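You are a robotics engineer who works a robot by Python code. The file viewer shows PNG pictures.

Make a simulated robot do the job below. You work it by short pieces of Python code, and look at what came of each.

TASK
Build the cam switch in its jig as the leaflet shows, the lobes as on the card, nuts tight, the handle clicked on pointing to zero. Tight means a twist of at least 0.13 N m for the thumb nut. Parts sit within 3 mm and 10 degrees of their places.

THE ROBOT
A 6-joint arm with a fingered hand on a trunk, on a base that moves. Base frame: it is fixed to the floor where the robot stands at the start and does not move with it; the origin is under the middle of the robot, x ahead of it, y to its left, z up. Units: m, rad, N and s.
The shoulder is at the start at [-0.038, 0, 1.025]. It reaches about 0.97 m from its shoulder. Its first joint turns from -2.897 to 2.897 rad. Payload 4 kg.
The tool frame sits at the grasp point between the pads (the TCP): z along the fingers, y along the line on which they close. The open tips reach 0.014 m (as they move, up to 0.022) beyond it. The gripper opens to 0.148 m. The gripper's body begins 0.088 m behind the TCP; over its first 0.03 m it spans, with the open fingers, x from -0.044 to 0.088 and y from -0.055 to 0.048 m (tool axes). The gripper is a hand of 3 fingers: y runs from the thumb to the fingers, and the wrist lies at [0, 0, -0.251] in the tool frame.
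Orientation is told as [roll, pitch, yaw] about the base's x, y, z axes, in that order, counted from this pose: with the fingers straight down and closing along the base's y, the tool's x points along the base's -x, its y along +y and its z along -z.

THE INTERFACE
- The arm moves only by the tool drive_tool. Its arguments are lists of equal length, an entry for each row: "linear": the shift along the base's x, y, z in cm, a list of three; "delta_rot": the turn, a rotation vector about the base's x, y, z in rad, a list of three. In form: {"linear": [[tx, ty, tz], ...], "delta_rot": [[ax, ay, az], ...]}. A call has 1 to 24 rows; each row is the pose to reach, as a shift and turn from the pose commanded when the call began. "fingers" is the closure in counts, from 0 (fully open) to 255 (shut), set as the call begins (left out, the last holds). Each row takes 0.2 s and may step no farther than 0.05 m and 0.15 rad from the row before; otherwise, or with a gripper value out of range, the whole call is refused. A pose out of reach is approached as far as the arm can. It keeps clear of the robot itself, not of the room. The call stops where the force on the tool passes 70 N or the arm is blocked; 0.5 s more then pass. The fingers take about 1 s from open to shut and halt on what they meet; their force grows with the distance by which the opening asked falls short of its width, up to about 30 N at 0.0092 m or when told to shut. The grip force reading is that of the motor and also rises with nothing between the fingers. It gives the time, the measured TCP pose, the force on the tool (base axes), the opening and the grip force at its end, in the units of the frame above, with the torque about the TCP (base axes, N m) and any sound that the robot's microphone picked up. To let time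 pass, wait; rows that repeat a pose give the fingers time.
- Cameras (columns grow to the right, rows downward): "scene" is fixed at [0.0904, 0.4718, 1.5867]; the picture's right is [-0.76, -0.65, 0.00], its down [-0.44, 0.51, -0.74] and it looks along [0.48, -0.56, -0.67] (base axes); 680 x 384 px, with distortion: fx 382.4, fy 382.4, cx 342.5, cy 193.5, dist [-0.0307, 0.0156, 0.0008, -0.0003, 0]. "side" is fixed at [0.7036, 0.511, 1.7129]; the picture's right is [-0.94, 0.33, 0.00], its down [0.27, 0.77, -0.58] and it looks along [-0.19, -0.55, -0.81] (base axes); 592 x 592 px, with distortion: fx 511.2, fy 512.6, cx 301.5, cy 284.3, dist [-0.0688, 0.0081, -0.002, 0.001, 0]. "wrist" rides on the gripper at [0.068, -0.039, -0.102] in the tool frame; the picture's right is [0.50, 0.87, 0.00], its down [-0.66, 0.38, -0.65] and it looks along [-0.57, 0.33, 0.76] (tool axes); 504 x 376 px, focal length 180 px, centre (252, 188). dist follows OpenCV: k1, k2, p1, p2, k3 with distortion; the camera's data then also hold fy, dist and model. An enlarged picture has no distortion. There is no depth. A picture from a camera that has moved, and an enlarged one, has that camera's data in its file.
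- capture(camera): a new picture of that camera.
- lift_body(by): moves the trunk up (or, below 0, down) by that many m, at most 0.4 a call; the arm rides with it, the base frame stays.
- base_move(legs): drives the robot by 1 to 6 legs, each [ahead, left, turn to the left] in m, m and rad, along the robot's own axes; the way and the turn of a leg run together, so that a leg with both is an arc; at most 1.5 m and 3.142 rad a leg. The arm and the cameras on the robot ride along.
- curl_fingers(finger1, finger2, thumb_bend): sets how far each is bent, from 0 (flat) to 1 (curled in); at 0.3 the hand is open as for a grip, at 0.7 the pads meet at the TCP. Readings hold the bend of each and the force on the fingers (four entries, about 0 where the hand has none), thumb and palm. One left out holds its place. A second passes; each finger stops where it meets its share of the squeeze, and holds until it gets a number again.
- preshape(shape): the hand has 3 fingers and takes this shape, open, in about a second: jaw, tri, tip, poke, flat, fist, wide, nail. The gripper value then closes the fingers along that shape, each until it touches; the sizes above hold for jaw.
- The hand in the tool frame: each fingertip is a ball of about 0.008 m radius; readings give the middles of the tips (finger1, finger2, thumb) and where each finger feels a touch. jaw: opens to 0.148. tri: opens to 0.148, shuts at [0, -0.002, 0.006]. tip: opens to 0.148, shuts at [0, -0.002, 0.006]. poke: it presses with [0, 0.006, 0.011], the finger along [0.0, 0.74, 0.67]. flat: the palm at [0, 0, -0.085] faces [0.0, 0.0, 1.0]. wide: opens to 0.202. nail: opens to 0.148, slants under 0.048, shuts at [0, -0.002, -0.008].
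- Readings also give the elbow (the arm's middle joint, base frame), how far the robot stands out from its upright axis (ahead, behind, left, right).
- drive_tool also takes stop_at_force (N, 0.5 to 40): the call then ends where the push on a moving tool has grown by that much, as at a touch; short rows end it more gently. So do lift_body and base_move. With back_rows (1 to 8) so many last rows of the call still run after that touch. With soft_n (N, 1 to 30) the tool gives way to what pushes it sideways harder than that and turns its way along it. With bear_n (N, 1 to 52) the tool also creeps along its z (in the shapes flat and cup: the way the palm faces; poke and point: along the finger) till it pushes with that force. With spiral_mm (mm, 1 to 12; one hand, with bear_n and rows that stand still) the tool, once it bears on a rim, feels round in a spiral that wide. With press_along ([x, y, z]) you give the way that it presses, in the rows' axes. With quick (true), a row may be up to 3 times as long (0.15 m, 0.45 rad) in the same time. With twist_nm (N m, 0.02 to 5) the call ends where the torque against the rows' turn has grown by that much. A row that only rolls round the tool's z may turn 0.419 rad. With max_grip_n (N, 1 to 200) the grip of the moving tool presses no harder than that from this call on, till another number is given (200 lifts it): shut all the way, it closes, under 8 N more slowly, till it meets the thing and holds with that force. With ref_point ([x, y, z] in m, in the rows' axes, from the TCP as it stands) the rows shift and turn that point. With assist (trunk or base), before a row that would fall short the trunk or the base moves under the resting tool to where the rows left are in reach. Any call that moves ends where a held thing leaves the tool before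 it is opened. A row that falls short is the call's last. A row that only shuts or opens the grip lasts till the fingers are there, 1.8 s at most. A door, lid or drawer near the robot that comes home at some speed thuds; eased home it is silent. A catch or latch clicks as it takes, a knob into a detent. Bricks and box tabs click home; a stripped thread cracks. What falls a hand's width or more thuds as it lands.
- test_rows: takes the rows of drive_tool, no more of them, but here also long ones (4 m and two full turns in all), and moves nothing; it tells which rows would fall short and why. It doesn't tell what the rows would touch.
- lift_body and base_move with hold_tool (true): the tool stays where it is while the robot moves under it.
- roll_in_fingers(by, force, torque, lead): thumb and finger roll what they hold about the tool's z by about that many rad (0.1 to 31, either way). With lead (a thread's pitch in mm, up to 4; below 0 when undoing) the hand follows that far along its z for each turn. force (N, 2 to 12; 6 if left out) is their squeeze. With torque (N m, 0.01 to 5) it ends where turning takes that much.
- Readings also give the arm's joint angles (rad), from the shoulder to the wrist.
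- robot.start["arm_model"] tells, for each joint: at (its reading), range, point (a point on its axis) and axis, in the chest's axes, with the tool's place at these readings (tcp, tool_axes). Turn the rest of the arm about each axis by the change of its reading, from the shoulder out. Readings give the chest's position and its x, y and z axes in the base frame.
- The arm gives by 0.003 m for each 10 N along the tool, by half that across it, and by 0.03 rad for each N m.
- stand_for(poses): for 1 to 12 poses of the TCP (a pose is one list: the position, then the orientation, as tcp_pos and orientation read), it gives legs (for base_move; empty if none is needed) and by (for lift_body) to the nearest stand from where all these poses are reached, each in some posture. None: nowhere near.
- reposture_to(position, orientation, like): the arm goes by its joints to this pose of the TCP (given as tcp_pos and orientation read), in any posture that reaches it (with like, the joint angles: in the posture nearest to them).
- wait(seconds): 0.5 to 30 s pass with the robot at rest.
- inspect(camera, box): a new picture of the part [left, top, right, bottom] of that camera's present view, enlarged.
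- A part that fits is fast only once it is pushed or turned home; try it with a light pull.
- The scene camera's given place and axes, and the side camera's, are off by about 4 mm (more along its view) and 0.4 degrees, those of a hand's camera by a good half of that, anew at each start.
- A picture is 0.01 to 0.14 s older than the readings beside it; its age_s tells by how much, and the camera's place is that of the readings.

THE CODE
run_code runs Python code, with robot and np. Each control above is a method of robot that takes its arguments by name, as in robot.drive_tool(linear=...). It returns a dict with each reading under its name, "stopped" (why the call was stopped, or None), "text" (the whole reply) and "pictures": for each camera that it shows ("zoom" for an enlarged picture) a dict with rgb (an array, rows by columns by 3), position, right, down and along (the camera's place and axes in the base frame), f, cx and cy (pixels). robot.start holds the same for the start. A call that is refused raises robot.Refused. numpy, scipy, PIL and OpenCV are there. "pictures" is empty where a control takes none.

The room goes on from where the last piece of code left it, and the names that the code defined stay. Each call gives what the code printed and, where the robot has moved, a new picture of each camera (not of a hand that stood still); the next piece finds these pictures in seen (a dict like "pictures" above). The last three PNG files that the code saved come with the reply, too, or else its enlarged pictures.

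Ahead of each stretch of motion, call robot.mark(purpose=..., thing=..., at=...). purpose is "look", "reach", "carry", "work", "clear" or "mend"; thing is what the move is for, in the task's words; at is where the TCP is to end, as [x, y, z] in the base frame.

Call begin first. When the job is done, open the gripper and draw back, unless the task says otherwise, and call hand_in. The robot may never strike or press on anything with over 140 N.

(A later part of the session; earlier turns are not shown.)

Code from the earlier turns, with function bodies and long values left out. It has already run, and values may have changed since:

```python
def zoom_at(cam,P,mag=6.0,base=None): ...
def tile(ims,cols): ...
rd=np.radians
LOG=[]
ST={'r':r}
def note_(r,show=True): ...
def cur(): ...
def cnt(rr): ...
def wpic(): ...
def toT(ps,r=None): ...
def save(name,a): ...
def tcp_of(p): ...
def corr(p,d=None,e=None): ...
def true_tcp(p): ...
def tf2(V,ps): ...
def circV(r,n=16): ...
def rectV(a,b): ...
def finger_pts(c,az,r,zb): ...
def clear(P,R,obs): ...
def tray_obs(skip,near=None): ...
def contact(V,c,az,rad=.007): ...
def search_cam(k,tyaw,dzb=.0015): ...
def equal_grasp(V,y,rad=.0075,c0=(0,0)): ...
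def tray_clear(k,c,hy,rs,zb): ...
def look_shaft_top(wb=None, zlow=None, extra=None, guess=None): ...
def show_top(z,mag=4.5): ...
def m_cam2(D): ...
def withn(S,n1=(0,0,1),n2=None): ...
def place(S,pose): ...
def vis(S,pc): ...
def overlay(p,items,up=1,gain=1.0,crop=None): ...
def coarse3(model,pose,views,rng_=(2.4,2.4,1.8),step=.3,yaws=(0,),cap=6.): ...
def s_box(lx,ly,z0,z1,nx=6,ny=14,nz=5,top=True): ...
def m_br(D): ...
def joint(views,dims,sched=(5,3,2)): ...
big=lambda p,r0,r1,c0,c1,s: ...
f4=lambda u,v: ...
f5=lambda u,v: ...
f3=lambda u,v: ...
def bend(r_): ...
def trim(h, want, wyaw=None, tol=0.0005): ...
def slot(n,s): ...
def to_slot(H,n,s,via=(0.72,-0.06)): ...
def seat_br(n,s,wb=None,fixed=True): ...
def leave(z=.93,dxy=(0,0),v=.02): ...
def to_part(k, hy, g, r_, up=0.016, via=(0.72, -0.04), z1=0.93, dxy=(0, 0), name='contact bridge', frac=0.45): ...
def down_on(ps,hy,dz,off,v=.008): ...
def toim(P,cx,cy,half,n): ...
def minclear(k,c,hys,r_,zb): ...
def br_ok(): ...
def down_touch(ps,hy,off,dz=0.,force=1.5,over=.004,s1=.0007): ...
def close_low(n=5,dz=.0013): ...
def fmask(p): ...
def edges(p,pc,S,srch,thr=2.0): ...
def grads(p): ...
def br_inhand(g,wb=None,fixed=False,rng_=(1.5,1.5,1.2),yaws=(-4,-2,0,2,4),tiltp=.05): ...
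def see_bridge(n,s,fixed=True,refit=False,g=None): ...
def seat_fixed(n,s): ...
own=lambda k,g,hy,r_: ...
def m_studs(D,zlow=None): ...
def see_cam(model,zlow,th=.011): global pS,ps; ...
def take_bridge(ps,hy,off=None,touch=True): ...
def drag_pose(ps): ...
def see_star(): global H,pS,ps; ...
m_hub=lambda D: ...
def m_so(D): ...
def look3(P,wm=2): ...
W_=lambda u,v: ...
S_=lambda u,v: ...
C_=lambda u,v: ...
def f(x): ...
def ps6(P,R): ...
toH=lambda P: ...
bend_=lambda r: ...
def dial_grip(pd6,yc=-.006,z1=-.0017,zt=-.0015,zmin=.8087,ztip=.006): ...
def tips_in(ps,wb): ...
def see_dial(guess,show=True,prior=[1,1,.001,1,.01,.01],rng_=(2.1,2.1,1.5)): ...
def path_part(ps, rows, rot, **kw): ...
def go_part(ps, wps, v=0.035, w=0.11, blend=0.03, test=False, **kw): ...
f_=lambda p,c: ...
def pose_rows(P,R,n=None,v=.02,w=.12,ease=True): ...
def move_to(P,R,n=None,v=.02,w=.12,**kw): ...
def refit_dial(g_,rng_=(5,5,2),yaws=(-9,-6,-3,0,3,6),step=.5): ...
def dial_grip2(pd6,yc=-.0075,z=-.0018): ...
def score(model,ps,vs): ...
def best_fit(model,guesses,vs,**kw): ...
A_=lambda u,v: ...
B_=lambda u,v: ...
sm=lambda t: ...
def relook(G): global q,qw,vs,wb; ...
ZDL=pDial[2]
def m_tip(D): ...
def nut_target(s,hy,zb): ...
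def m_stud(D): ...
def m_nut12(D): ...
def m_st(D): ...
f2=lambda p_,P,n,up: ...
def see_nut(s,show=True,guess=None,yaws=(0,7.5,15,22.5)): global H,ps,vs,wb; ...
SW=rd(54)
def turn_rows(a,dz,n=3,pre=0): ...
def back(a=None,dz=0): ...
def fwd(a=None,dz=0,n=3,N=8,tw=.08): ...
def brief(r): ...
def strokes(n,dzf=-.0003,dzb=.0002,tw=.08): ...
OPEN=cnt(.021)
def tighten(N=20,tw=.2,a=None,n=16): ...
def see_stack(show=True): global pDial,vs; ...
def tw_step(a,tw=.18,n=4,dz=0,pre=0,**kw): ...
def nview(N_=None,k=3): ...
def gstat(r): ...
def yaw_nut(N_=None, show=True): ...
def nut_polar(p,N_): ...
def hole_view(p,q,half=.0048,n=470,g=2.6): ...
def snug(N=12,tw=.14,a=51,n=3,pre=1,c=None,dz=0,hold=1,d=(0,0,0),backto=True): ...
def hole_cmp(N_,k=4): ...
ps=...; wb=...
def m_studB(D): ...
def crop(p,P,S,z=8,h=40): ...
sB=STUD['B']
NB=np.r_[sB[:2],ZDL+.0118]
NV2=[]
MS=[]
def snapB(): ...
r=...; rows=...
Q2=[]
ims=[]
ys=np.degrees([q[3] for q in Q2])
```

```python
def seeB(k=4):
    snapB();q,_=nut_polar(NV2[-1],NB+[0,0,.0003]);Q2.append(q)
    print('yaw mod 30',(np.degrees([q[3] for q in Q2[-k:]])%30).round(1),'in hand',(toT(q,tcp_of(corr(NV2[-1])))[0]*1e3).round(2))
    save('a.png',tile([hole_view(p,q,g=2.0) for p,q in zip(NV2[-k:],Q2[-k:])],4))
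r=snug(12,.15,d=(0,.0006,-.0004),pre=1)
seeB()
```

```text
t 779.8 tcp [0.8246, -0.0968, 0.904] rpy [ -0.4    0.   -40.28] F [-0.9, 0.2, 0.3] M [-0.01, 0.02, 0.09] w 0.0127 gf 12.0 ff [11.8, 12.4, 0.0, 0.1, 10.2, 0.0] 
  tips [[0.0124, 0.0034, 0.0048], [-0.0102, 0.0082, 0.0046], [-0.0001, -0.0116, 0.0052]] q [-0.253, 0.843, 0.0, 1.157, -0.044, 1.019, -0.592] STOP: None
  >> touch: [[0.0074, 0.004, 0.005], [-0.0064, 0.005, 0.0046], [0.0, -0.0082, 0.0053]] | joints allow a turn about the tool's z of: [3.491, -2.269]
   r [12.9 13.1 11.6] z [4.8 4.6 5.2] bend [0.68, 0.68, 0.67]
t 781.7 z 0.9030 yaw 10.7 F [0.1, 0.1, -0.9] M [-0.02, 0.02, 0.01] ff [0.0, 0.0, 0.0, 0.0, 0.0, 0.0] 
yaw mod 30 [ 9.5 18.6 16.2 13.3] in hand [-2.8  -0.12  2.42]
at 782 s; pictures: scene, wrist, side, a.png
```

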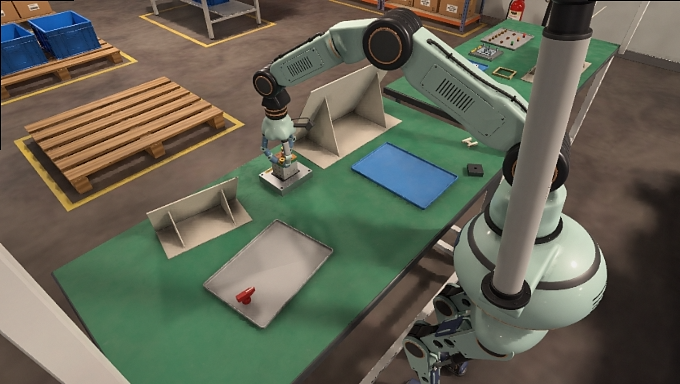

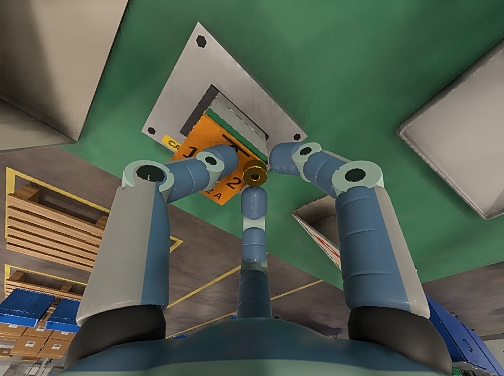

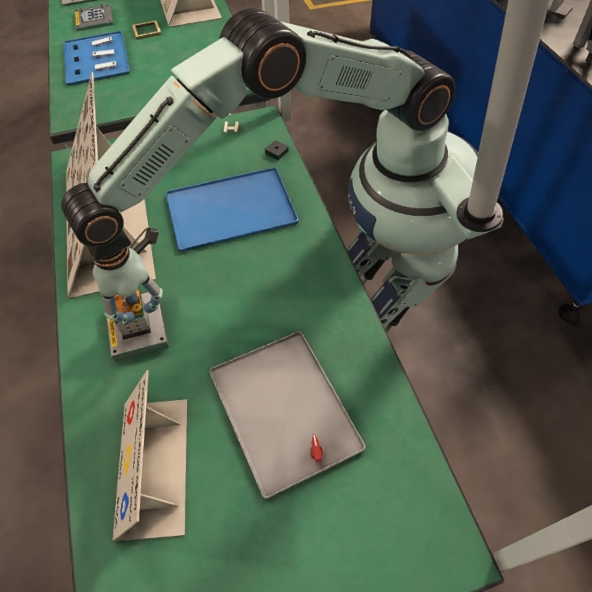

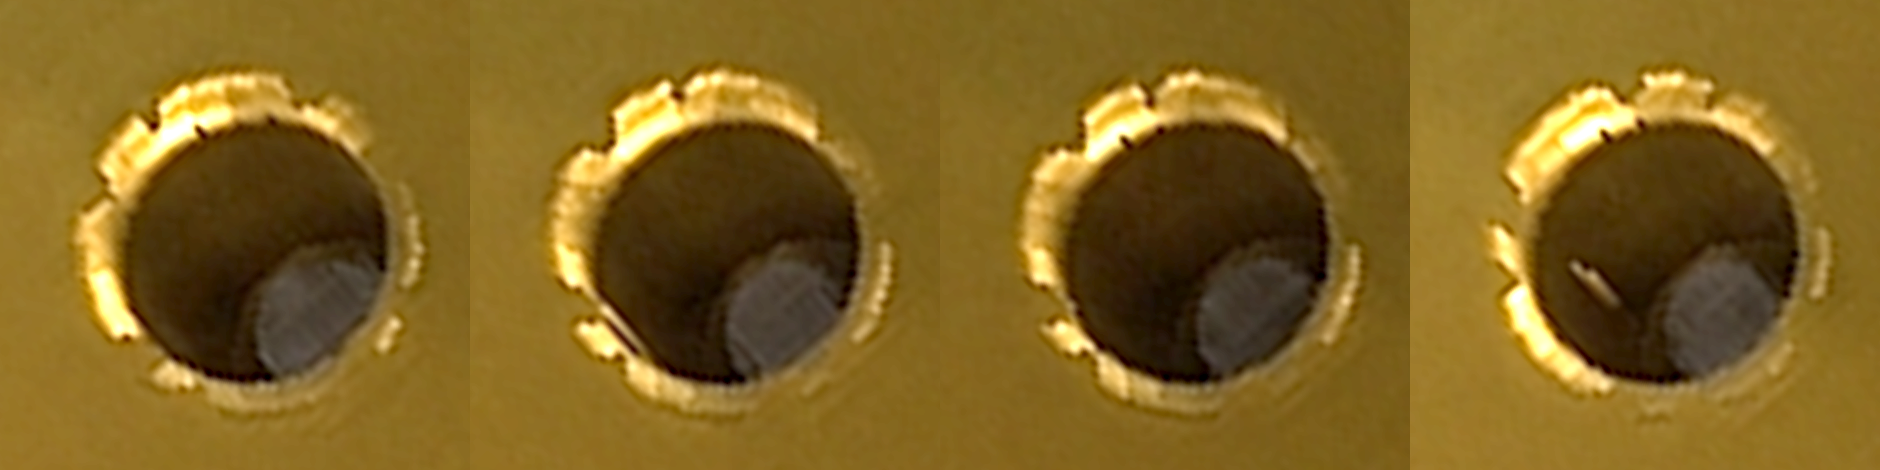

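```python
r=snug(12,.15,pre=1)
seeB()
```

```text
t 784.0 tcp [0.8254, -0.0985, 0.903] rpy [ -0.23   0.11 -40.05] F [0.2, -1.2, -0.3] M [0.0, 0.0, 0.13] w 0.0125 gf 11.6 ff [11.4, 7.9, 0.0, 0.0, 9.9, 0.0] 
  tips [[0.013, 0.0051, 0.0055], [-0.0107, 0.0051, 0.0048], [-0.0001, -0.0117, 0.006]] q [-0.251, 0.845, 0.0, 1.152, -0.042, 1.021, -0.597] STOP: None
  >> touch: [[0.0102, 0.0045, 0.0045], [-0.0056, 0.0044, 0.0049], [0.0019, -0.0075, 0.0046]] | joints allow a turn about the tool's z of: [3.491, -2.269]
   r [14.  11.9 11.7] z [5.5 4.8 6. ] bend [0.67, 0.69, 0.67]
t 785.9 z 0.9037 yaw 10.6 F [0.2, -0.3, -0.7] M [-0.02, -0.03, -0.03] ff [0.1, 0.1, 0.0, 0.0, 0.1, 0.1] 
yaw mod 30 [18.6 16.2 13.3 21. ] in hand [-3.01  0.2   2.29]
at 786 s; pictures: scene, wrist, side, a.png
```

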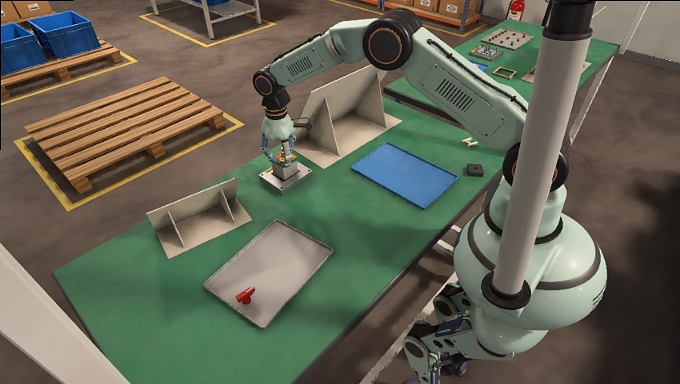

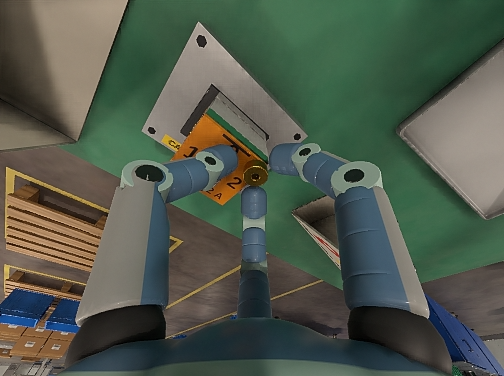

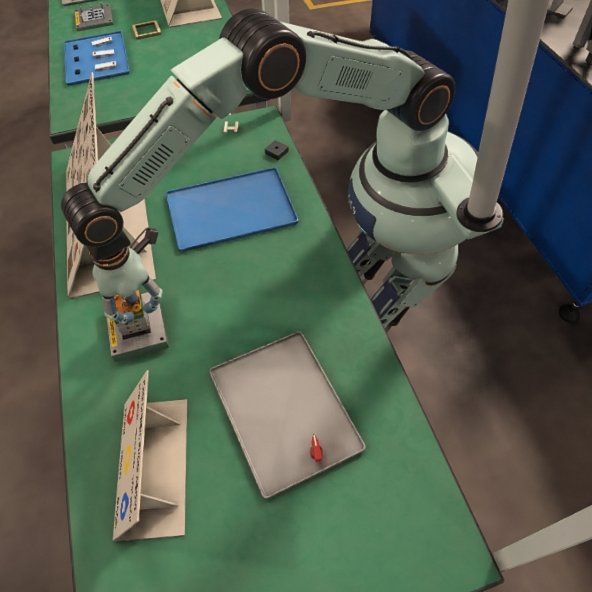

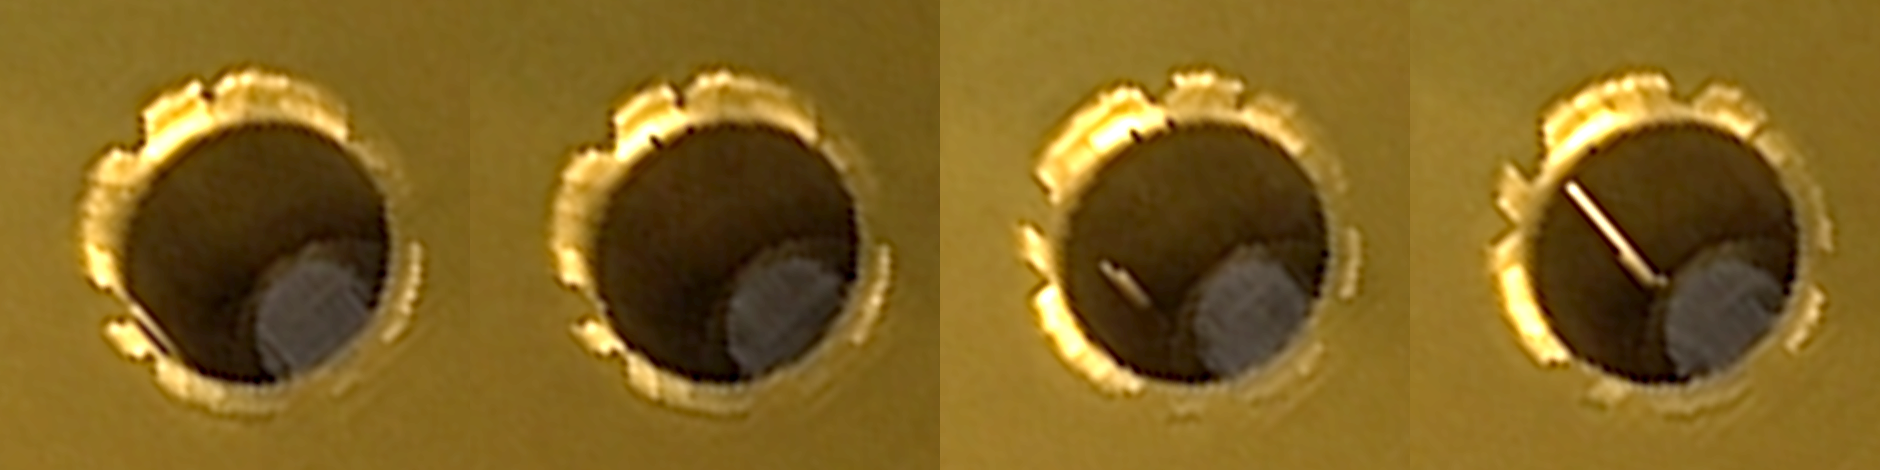

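```python
r=snug(13,.15,pre=1,c=cnt(.0119))
seeB()
```

```text
t 788.0 tcp [0.8253, -0.0974, 0.905] rpy [ -0.4    0.06 -40.28] F [-1.0, 0.1, -0.8] M [0.03, -0.01, -0.06] w 0.0097 gf 6.7 ff [7.8, 6.3, 0.1, 0.1, 5.8, 0.1] 
  tips [[0.0112, 0.0035, 0.0048], [-0.0099, 0.0066, 0.006], [-0.0002, -0.0101, 0.0048]] q [-0.251, 0.843, 0.0, 1.152, -0.044, 1.023, -0.592] STOP: None
  >> touch: [[0.0088, 0.0035, 0.0048], [-0.0072, 0.0048, 0.0057], [0.0001, -0.0086, 0.005]] | joints allow a turn about the tool's z of: [3.491, -2.269]
   r [11.7 11.9 10.1] z [4.8 6.  4.8] bend [0.68, 0.68, 0.68]
t 789.9 z 0.9049 yaw 10.7 F [-0.1, -0.2, 0.2] M [0.0, -0.05, -0.06] ff [0.0, 0.1, 0.1, 0.0, 0.0, 0.0] 
yaw mod 30 [16.2 13.3 21.  21. ] in hand [-2.43 -0.1   1.09]
at 790 s; pictures: scene, wrist, side, a.png
```

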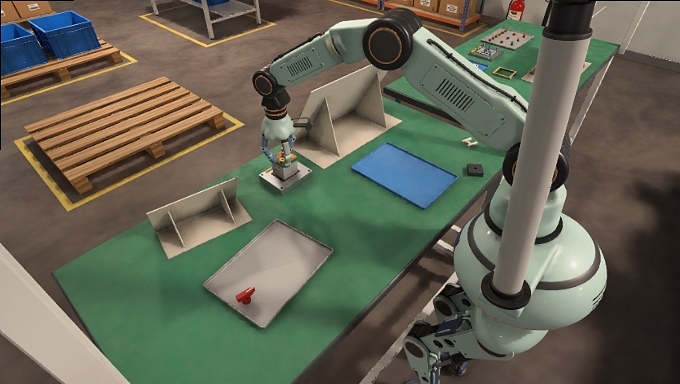

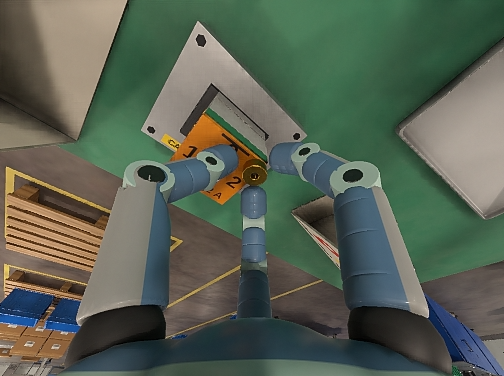

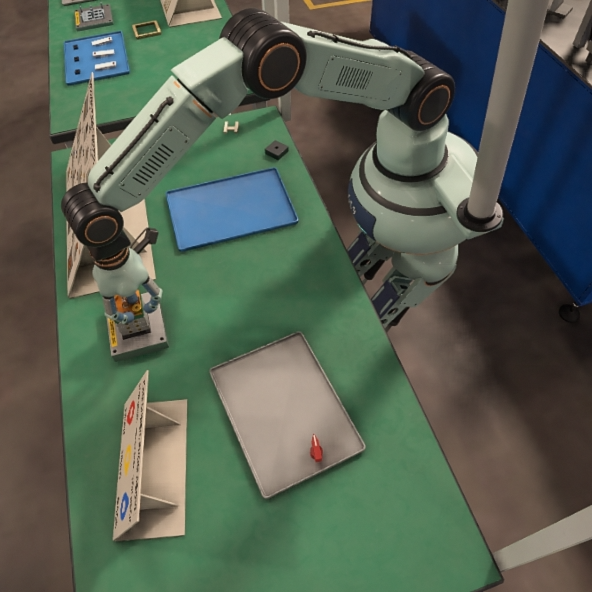

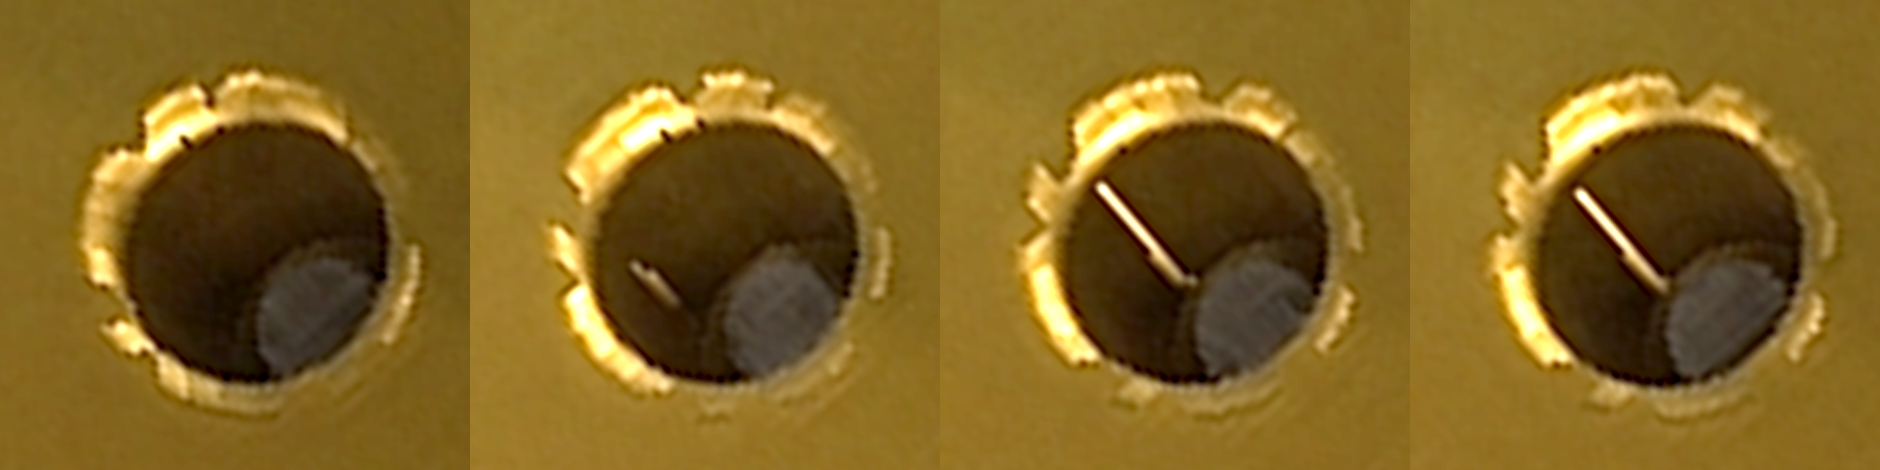

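```python
L=[l for l in LOG if l['clock']>660]
for a,b in zip(L[:-1],L[1:]):
    if b['grip_force']>3:
        T=np.array(b['fingertips']);R_=np.hypot(T[:,0],T[:,1])*1e3;az=np.degrees(np.arctan2(T[:,1],T[:,0]))-[30,150,-90]
        print(b['clock'],'dt %.1f'%(b['clock']-a['clock']),'Mz open %.2f grip %.2f'%(a['moment'][2],b['moment'][2]),'w',b['grip_width'],'gf',b['grip_force'],'ff',np.mean([b['finger forces'][i] for i in(0,1,4)]).round(1),'r',R_.mean().round(1),'z',(T[:,2].mean()*1e3).round(1),'lag',az.round(0))
mo=np.array([l['moment'][2] for l in LOG if l['clock']>440 and l['grip_force']<1]);print(mo.mean(),mo.std(),np.corrcoef(mo[1:],mo[:-1])[0,1])
mg=np.array([l['moment'][2] for l in LOG if (440<l['clock']<545 or 660<l['clock']<771) and l['grip_force']>3]);print(mg.mean(),mg.std())
```

```text
661.5 dt 1.3 Mz open 0.01 grip 0.03 w 0.0096 gf 7.9 ff 6.4 r 10.9 z 5.4 lag [-6. -3.  0.]
664.7 dt 2.1 Mz open -0.02 grip -0.02 w 0.0156 gf 8.5 ff 6.4 r 14.1 z 5.3 lag [-3.  2. -1.]
667.3 dt 1.6 Mz open 0.02 grip 0.06 w 0.0124 gf 8.2 ff 7.4 r 13.6 z 5.5 lag [-6. -3.  0.]
670.0 dt 1.6 Mz open -0.04 grip 0.00 w 0.0093 gf 7.9 ff 7.2 r 12.0 z 5.7 lag [-3. -1.  2.]
673.0 dt 1.9 Mz open 0.00 grip 0.06 w 0.0129 gf 8.0 ff 7.4 r 14.0 z 5.8 lag [-1.  2.  1.]
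675.8 dt 1.7 Mz open 0.02 grip 0.03 w 0.0126 gf 8.2 ff 7.2 r 13.8 z 5.8 lag [-3. -1. -2.]
678.9 dt 2.1 Mz open 0.00 grip 0.02 w 0.0115 gf 7.9 ff 7.5 r 13.2 z 6.0 lag [-3. -3.  0.]
681.8 dt 1.8 Mz open 0.02 grip 0.03 w 0.011 gf 8.1 ff 7.5 r 13.3 z 5.9 lag [1. 1. 2.]
684.6 dt 1.7 Mz open -0.02 grip 0.03 w 0.011 gf 5.7 ff 7.1 r 12.8 z 5.1 lag [-5.  1.  0.]
687.7 dt 2.1 Mz open 0.00 grip 0.04 w 0.0139 gf 8.5 ff 6.9 r 14.8 z 5.5 lag [-4.  1. -2.]
690.4 dt 1.7 Mz open -0.01 grip 0.04 w 0.0103 gf 8.3 ff 7.8 r 12.9 z 6.0 lag [-10.  -0.  -1.]
693.2 dt 1.7 Mz open 0.00 grip 0.02 w 0.0132 gf 6.7 ff 6.4 r 12.1 z 5.2 lag [-4.  0. -4.]
696.3 dt 2.1 Mz open 0.01 grip 0.02 w 0.0081 gf 8.4 ff 7.7 r 12.4 z 5.9 lag [-7. -0.  4.]
699.4 dt 2.1 Mz open 0.02 grip 0.01 w 0.0138 gf 5.8 ff 6.7 r 14.6 z 5.6 lag [-3. -3. -0.]
702.6 dt 2.1 Mz open -0.01 grip 0.00 w 0.0136 gf 5.3 ff 7.1 r 13.9 z 5.3 lag [-3.  3.  0.]
705.7 dt 2.1 Mz open 0.03 grip -0.02 w 0.0132 gf 7.9 ff 6.9 r 13.9 z 5.3 lag [-5.  3. -2.]
708.8 dt 2.1 Mz open 0.00 grip 0.03 w 0.0114 gf 8.2 ff 7.1 r 12.8 z 5.3 lag [-2.  2.  4.]
711.9 dt 2.1 Mz open 0.03 grip -0.01 w 0.0152 gf 5.7 ff 6.5 r 14.2 z 4.7 lag [-0. -1.  0.]
714.7 dt 1.7 Mz open -0.02 grip 0.01 w 0.0139 gf 8.0 ff 7.3 r 14.0 z 5.4 lag [-4.  1. -0.]
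717.8 dt 2.1 Mz open 0.00 grip 0.02 w 0.0147 gf 6.4 ff 6.3 r 14.4 z 5.7 lag [-7. -2.  0.]
720.6 dt 1.7 Mz open 0.02 grip 0.01 w 0.0128 gf 5.3 ff 6.2 r 12.6 z 4.9 lag [ 4. -6.  2.]
723.8 dt 2.1 Mz open -0.01 grip 0.01 w 0.0136 gf 5.2 ff 6.6 r 14.2 z 5.3 lag [-3.  0.  0.]
726.8 dt 1.9 Mz open 0.03 grip 0.01 w 0.0128 gf 8.3 ff 7.5 r 13.2 z 5.2 lag [-5.  2. -2.]
729.5 dt 1.6 Mz open -0.02 grip 0.03 w 0.0138 gf 7.7 ff 6.6 r 14.4 z 5.2 lag [-3.  1. -1.]
732.6 dt 2.1 Mz open 0.01 grip 0.01 w 0.0137 gf 8.4 ff 6.9 r 13.5 z 5.7 lag [ 1. -0. -1.]
735.8 dt 2.1 Mz open 0.01 grip 0.00 w 0.0095 gf 8.2 ff 7.6 r 12.1 z 5.8 lag [-4. -4.  1.]
738.5 dt 1.6 Mz open -0.01 grip 0.03 w 0.0133 gf 8.3 ff 7.3 r 14.6 z 5.7 lag [-2.  0.  2.]
741.7 dt 2.1 Mz open 0.00 grip 0.02 w 0.0144 gf 5.4 ff 4.7 r 12.2 z 4.6 lag [-1. -2.  3.]
744.5 dt 1.7 Mz open 0.01 grip -0.01 w 0.0105 gf 5.7 ff 6.4 r 11.7 z 5.0 lag [0. 1. 1.]
747.3 dt 1.7 Mz open 0.00 grip 0.01 w 0.0133 gf 5.9 ff 6.6 r 14.4 z 5.4 lag [-1.  2. -1.]
750.5 dt 2.1 Mz open 0.00 grip 0.05 w 0.0148 gf 8.4 ff 6.6 r 13.7 z 5.0 lag [-1.  3. -2.]
753.3 dt 1.7 Mz open -0.01 grip 0.02 w 0.0116 gf 7.6 ff 6.8 r 11.5 z 5.3 lag [-7. -7.  0.]
756.2 dt 1.7 Mz open -0.02 grip 0.01 w 0.0076 gf 8.3 ff 7.5 r 10.8 z 5.7 lag [-9. -3. -2.]
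759.1 dt 1.8 Mz open -0.02 grip 0.04 w 0.0122 gf 5.5 ff 6.2 r 12.6 z 4.9 lag [ 4. -4. -3.]
761.9 dt 1.7 Mz open 0.00 grip -0.01 w 0.0114 gf 8.0 ff 5.5 r 11.4 z 4.3 lag [-3.  5.  3.]
764.7 dt 1.7 Mz open 0.01 grip -0.01 w 0.0079 gf 6.9 ff 6.5 r 10.8 z 5.5 lag [-7. -8.  4.]
767.9 dt 2.1 Mz open 0.01 grip 0.04 w 0.0117 gf 7.7 ff 5.8 r 11.6 z 4.6 lag [-10.  -5.   2.]
770.8 dt 1.8 Mz open -0.01 grip 0.03 w 0.0136 gf 6.3 ff 5.1 r 14.0 z 5.7 lag [-7.  2. -1.]
774.0 dt 2.1 Mz open 0.02 grip 0.06 w 0.0112 gf 7.5 ff 5.0 r 11.9 z 5.0 lag [-17.  -9.  -1.]
776.8 dt 1.7 Mz open 0.02 grip 0.10 w 0.0137 gf 7.0 ff 4.9 r 14.6 z 5.4 lag [-8. -8.  0.]
779.8 dt 1.9 Mz open -0.01 grip 0.09 w 0.0127 gf 12.0 ff 11.5 r 12.5 z 4.9 lag [-15.  -9.  -0.]
784.0 dt 2.3 Mz open 0.01 grip 0.13 w 0.0125 gf 11.6 ff 9.7 r 12.5 z 5.4 lag [-9.  5. -0.]
788.0 dt 2.1 Mz open -0.03 grip -0.06 w 0.0097 gf 6.7 ff 6.6 r 11.2 z 5.2 lag [-13.  -4.  -1.]
-0.0030208333333333337 0.020418526700986258 0.09643980474654032
0.02118421052631579 0.02322470923636232
at 790 s; pictures: none, as the robot has not moved
```

```python
r=snug(13,.16,pre=1,c=cnt(.0116))
seeB()
```

```text
t 792.0 tcp [0.8245, -0.0948, 0.9045] rpy [ -0.11   0.06 -40.85] F [-3.8, 4.6, -0.3] M [-0.17, -0.18, 0.01] w 0.0131 gf 13.2 ff [3.6, 6.0, 0.0, 0.0, 6.0, 0.0] 
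  tips [[0.0035, 0.0016, 0.0014], [-0.0015, 0.0078, 0.0015], [-0.0001, -0.011, 0.0041]] q [-0.255, 0.84, 0.0, 1.161, -0.042, 1.016, -0.581] STOP: None
  >> touch: [[0.001, 0.0009, 0.0023], [-0.0061, 0.0064, 0.0061], [-0.0009, -0.009, 0.0041]] | joints allow a turn about the tool's z of: [3.491, -2.269]
   r [ 3.8  7.9 11. ] z [1.4 1.5 4.1] bend [0.73, 0.72, 0.66]
t 794.5 z 0.9052 yaw 10.9 F [-0.3, -0.8, 0.9] M [0.02, 0.02, 0.03] ff [0.0, 0.0, 0.0, 0.0, 0.1, 0.1] 
yaw mod 30 [13.3 21.  21.  24.5] in hand [-3.49  0.09  1.42]
at 795 s; pictures: scene, wrist, side, a.png
```

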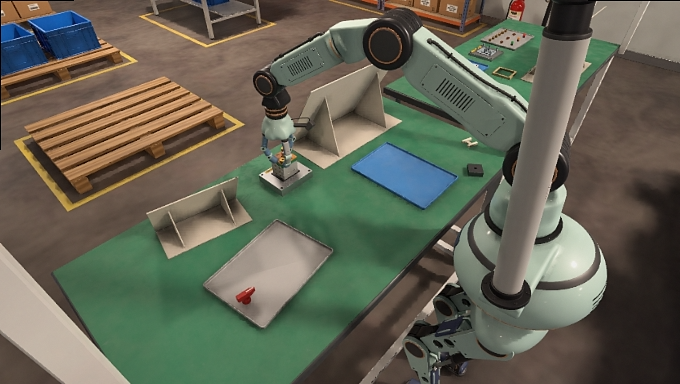

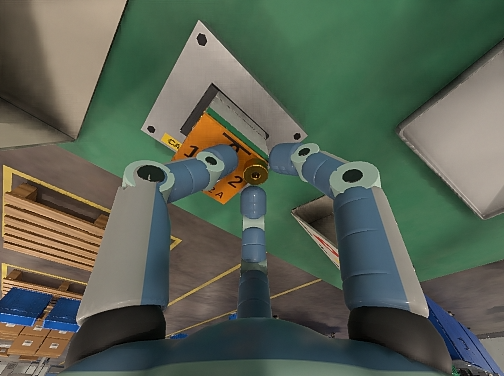

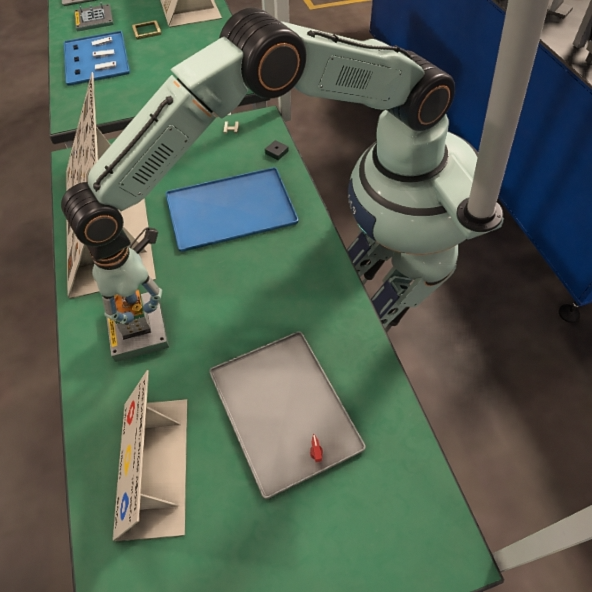

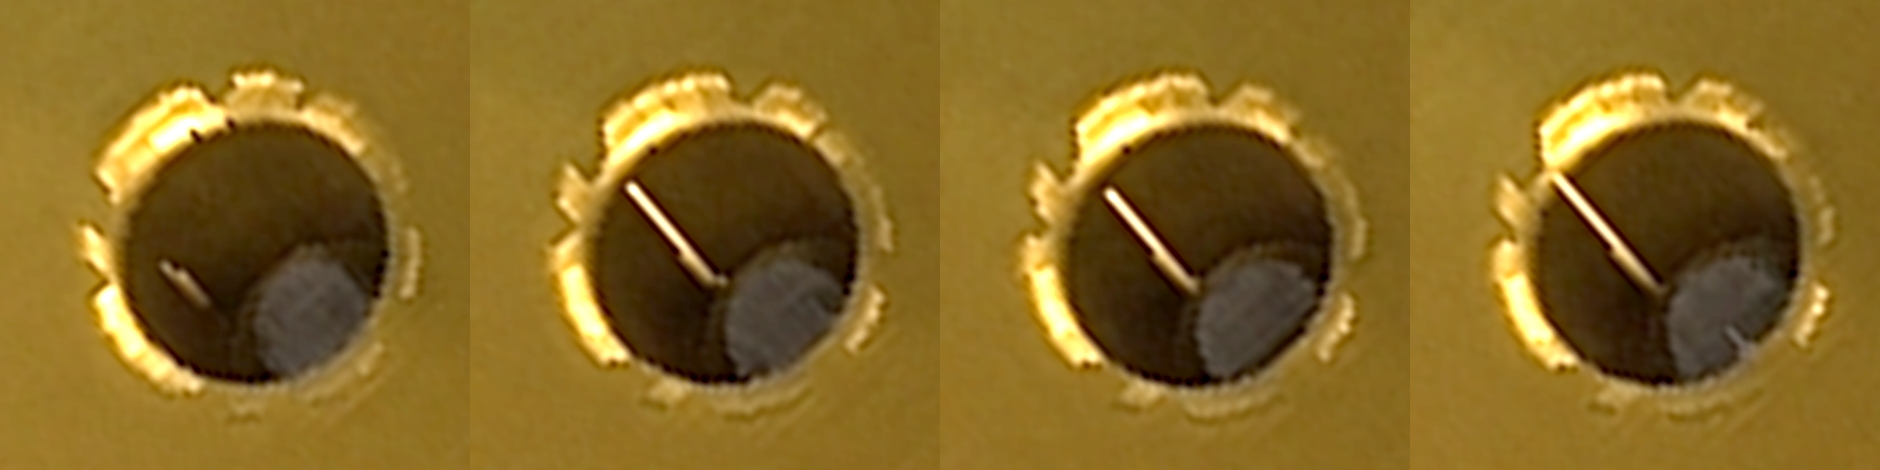

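```python
q=see_stack();print(np.degrees(q[3:]))
see_nut(sB,guess=np.r_[sB[:2],ZDL+.012,0,0,0]);print(true_tcp(wb),ps[:3])
```

```text
pose [ 0.8472 -0.1195  0.8885] yaw [1.36 1.61 0.51] n 147 inl 0.68 med 1.21 {}
dial - nominal mm [ 0.96 -0.4  -0.5 ]
[1.36132877 1.61111735 0.5094    ]
lock [ 0.09 -1.08  0.64  0.09  0.09  0.02] n 106 / 144
score 146 in hand [-0.27  0.15 -3.53] nut top - stud tip [-0.75  0.27  3.36] top over dial 12.1 yaw mod 30 24.3 tilt [ 0.6 -0.9]
{'tcp_pos': array([ 0.82585263, -0.09758148,  0.90458739]), 'orientation': array([-0.00093134, -0.00135225,  0.18981601])} [ 0.82556059 -0.09749184  0.90105914]
at 795 s; pictures: a.png
```

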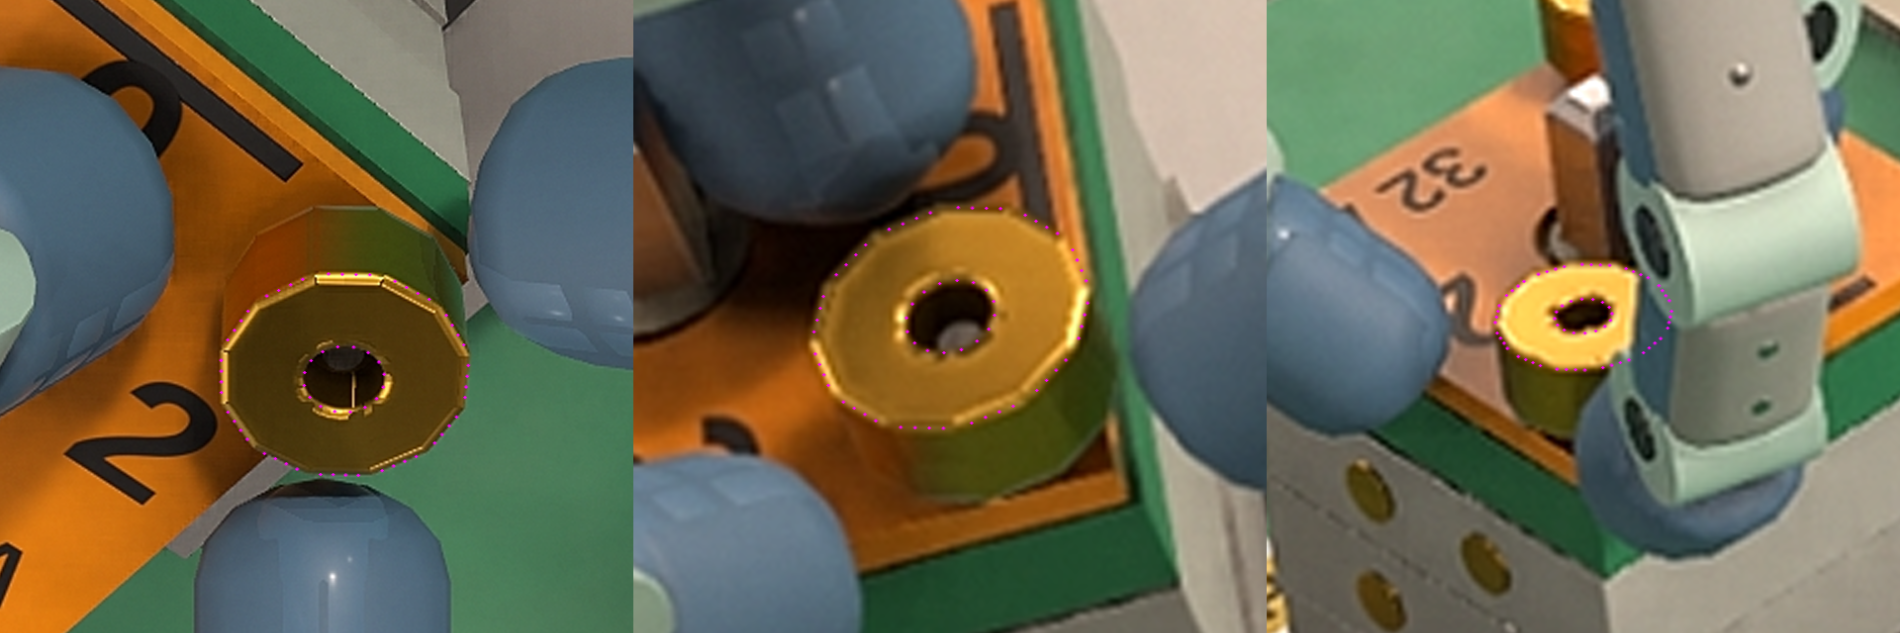

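```python
def snug(N=12,tw=.16,a=51,n=3,pre=1,c=None,dz=0,hold=1,d=(0,0,0),backto=None):
    c=cnt(.0122) if c is None else c
    rows=turn_rows(-rd(a),dz,n,pre);rows['linear']=(np.array(rows['linear'])+np.array(d)*100).tolist()
    for k in rows: rows[k]+= [rows[k][-1]]*hold
    y0=cur()[1][2]
    r=robot.drive_tool(**rows,fingers=c,max_grip_n=N,twist_nm=tw);y=r['orientation'][2];y+=2*np.pi*round((y0-y)/(2*np.pi));ST['yaw']=y
    b=(y0-y) if r['stopped'] else rd(a)
    if backto is not None: b=rd(backto)-y
    r2=robot.drive_tool(**turn_rows(b,-dz,max(1,int(np.ceil(abs(b)/.36))),2),fingers=OPEN)
    note_(r);gstat(r);ST['yaw']=y+b;note_(r2,False);brief(r2);return r
r=snug(12,.16,a=48,pre=2,hold=0,d=(-.0003,0,0))
seeB()
```

```text
t 796.6 tcp [0.8256, -0.0961, 0.904] rpy [  0.    -0.17 -37.18] F [1.3, 0.6, -0.2] M [-0.02, -0.01, 0.11] w 0.0143 gf 12.5 ff [7.7, 8.8, 0.0, 0.1, 8.6, 0.0] 
  tips [[0.0133, 0.0062, 0.0064], [-0.0092, 0.0102, 0.0055], [-0.0003, -0.0144, 0.0049]] q [-0.253, 0.84, 0.0, 1.162, -0.044, 1.009, -0.644] STOP: None
  >> touch: [[0.0083, 0.0036, 0.0053], [-0.0066, 0.0063, 0.005], [0.0003, -0.0086, 0.0054]] | joints allow a turn about the tool's z of: [3.665, -2.269]
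   r [14.7 13.7 14.4] z [6.4 5.5 4.9] bend [0.67, 0.68, 0.66]
t 798.8 z 0.9043 yaw 10.7 F [-0.1, -0.4, 0.1] M [-0.02, 0.0, -0.02] ff [0.0, 0.0, 0.0, 0.0, 0.1, 0.1] 
yaw mod 30 [21.  21.  24.5 23.4] in hand [-2.54  0.26  1.45]
at 799 s; pictures: scene, wrist, side, a.png
```

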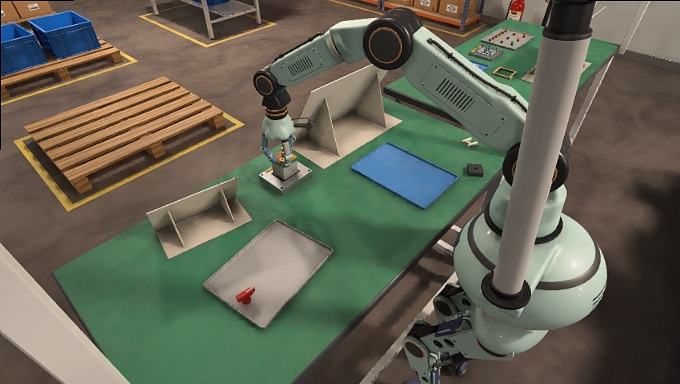

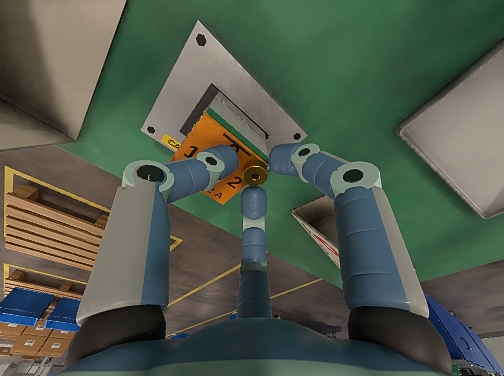

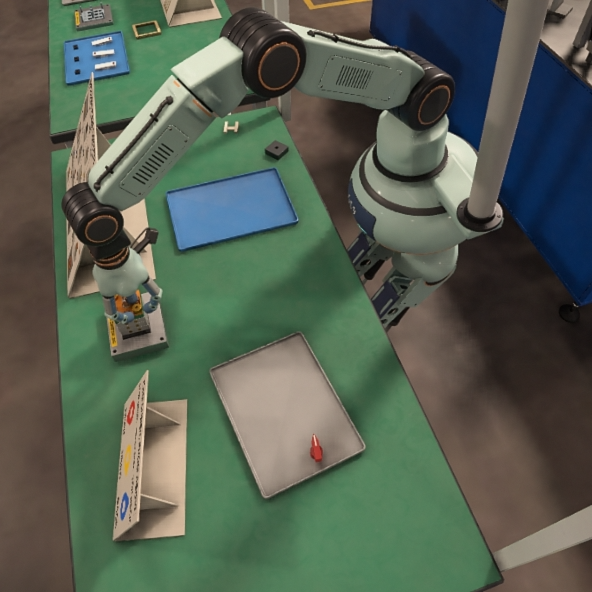

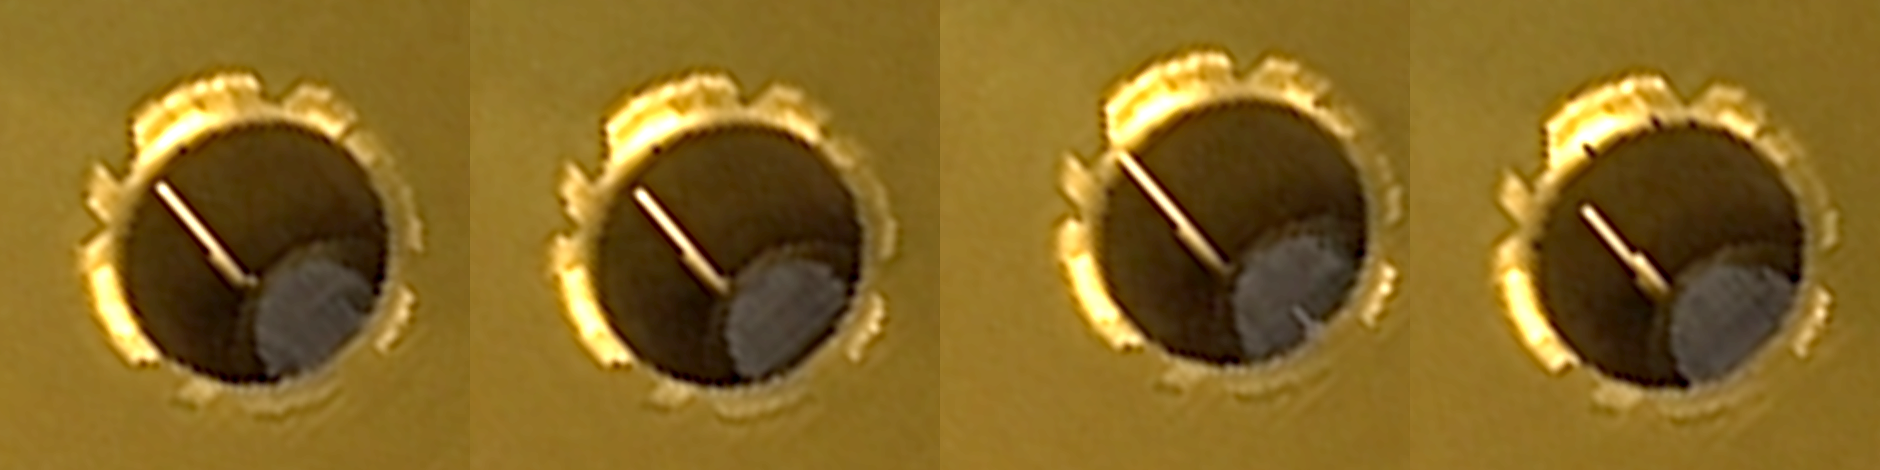

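```python
r=snug(17,.16,a=48,pre=2,hold=0,c=cnt(.0123))
seeB()
```

```text
t 800.9 tcp [0.8249, -0.096, 0.905] rpy [  0.    -0.11 -37.36] F [-2.5, 2.2, 0.5] M [0.01, -0.01, 0.07] w 0.011 gf 9.5 ff [6.3, 9.4, 0.0, 0.1, 6.6, 0.0] 
  tips [[0.0094, 0.0054, 0.0046], [-0.0076, 0.0076, 0.005], [0.0, -0.0134, 0.0053]] q [-0.253, 0.838, 0.0, 1.164, -0.042, 1.011, -0.641] STOP: None
  >> touch: [[0.005, 0.0034, 0.0049], [-0.0073, 0.0054, 0.0049], [-0.001, -0.0095, 0.0047]] | joints allow a turn about the tool's z of: [3.665, -2.269]
   r [10.8 10.7 13.4] z [4.6 5.  5.3] bend [0.69, 0.69, 0.66]
t 803.0 z 0.9037 yaw 10.8 F [-0.3, -0.1, 0.2] M [0.03, -0.02, 0.03] ff [0.1, 0.0, 0.0, 0.0, 0.1, 0.1] 
yaw mod 30 [21.  24.5 23.4 22.2] in hand [-3.04  0.07  1.33]
at 803 s; pictures: scene, wrist, side, a.png
```

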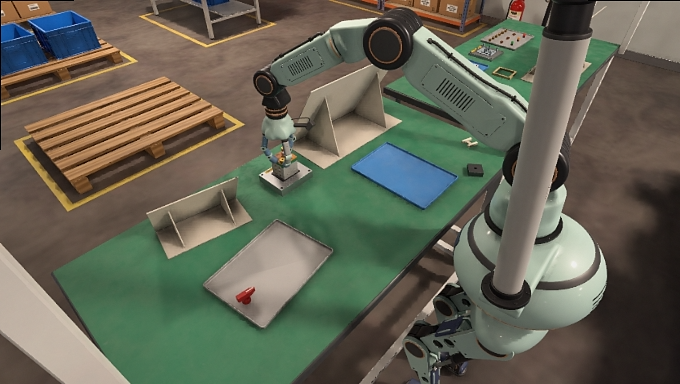

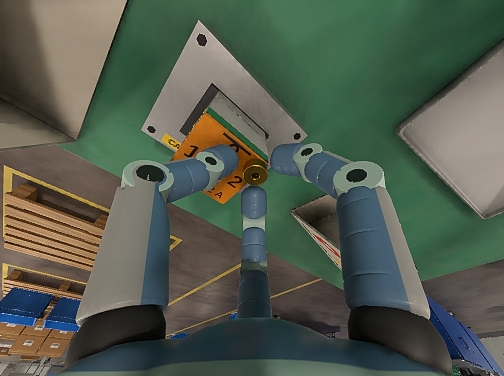

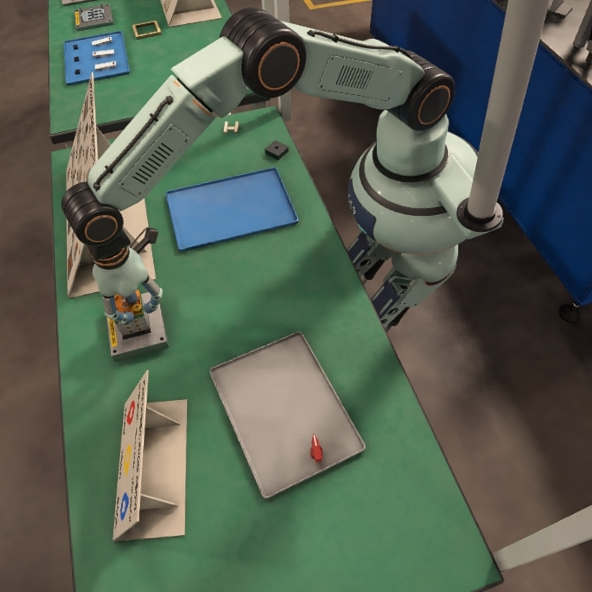

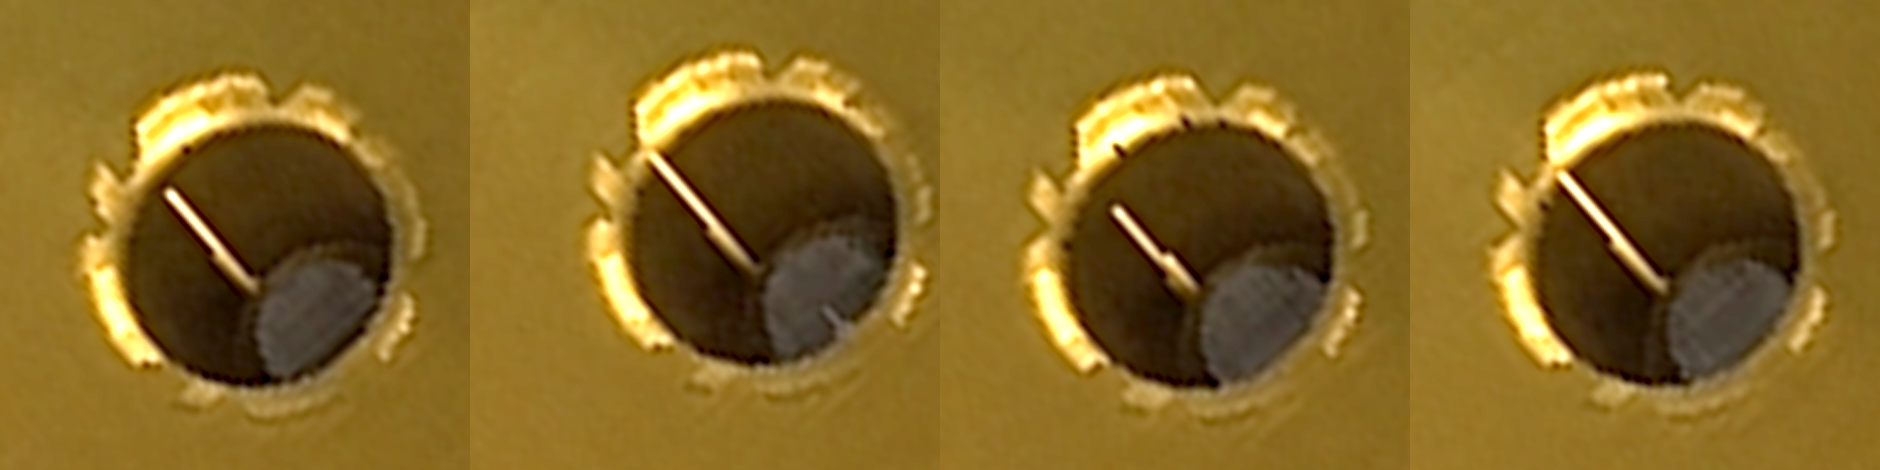

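```python
def snug(N=12,tw=.16,a=51,n=3,pre=1,c=None,dz=0,hold=0,d=(0,0,0),sink=0,backto=None):
    c=cnt(.0122) if c is None else c
    rows=turn_rows(-rd(a),dz,n,pre);rows['linear']=(np.array(rows['linear'])+np.array(d)*100-[0,0,sink*100]).tolist()
    for k in rows: rows[k]+= [rows[k][-1]]*hold
    y0=cur()[1][2]
    r=robot.drive_tool(**rows,fingers=c,max_grip_n=N,twist_nm=tw);y=r['orientation'][2];y+=2*np.pi*round((y0-y)/(2*np.pi));ST['yaw']=y
    b=(y0-y) if r['stopped'] else rd(a)
    if backto is not None: b=rd(backto)-y
    rows=turn_rows(b,0,max(1,int(np.ceil(abs(b)/.36))),2);rows['linear']=[[0,0,(sink-dz)*100]]*len(rows['linear'])
    r2=robot.drive_tool(**rows,fingers=OPEN)
    note_(r);gstat(r);ST['yaw']=y+b;note_(r2,False);brief(r2);return r
r=snug(14,.25,a=51,pre=1,sink=.0013,dz=-.0012)
seeB()
```

```text
t 804.3 tcp [0.826, -0.0972, 0.9029] rpy [ -0.17  -0.29 -40.28] F [0.2, -3.4, 16.3] M [-0.13, -0.07, 0.06] w 0.0117 gf 12.9 ff [0.0, 0.1, 0.1, 0.0, 0.0, 0.1] 
  tips [[0.0125, 0.0056, 0.0061], [-0.0082, 0.0044, 0.0038], [0.0, -0.0095, 0.0038]] q [-0.251, 0.841, 0.0, 1.161, -0.045, 1.012, -0.59] STOP: None
  >> joints allow a turn about the tool's z of: [3.491, -2.269]
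   r [13.7  9.3  9.5] z [6.1 3.8 3.8] bend [0.68, 0.7, 0.67]
t 805.8 z 0.9047 yaw 10.9 F [0.0, -0.3, 0.2] M [-0.01, 0.01, 0.03] ff [0.1, 0.0, 0.0, 0.0, 0.0, 0.0] 
yaw mod 30 [24.5 23.4 22.2 16.1] in hand [-2.88  0.58  1.31]
at 806 s; pictures: scene, wrist, side, a.png
```

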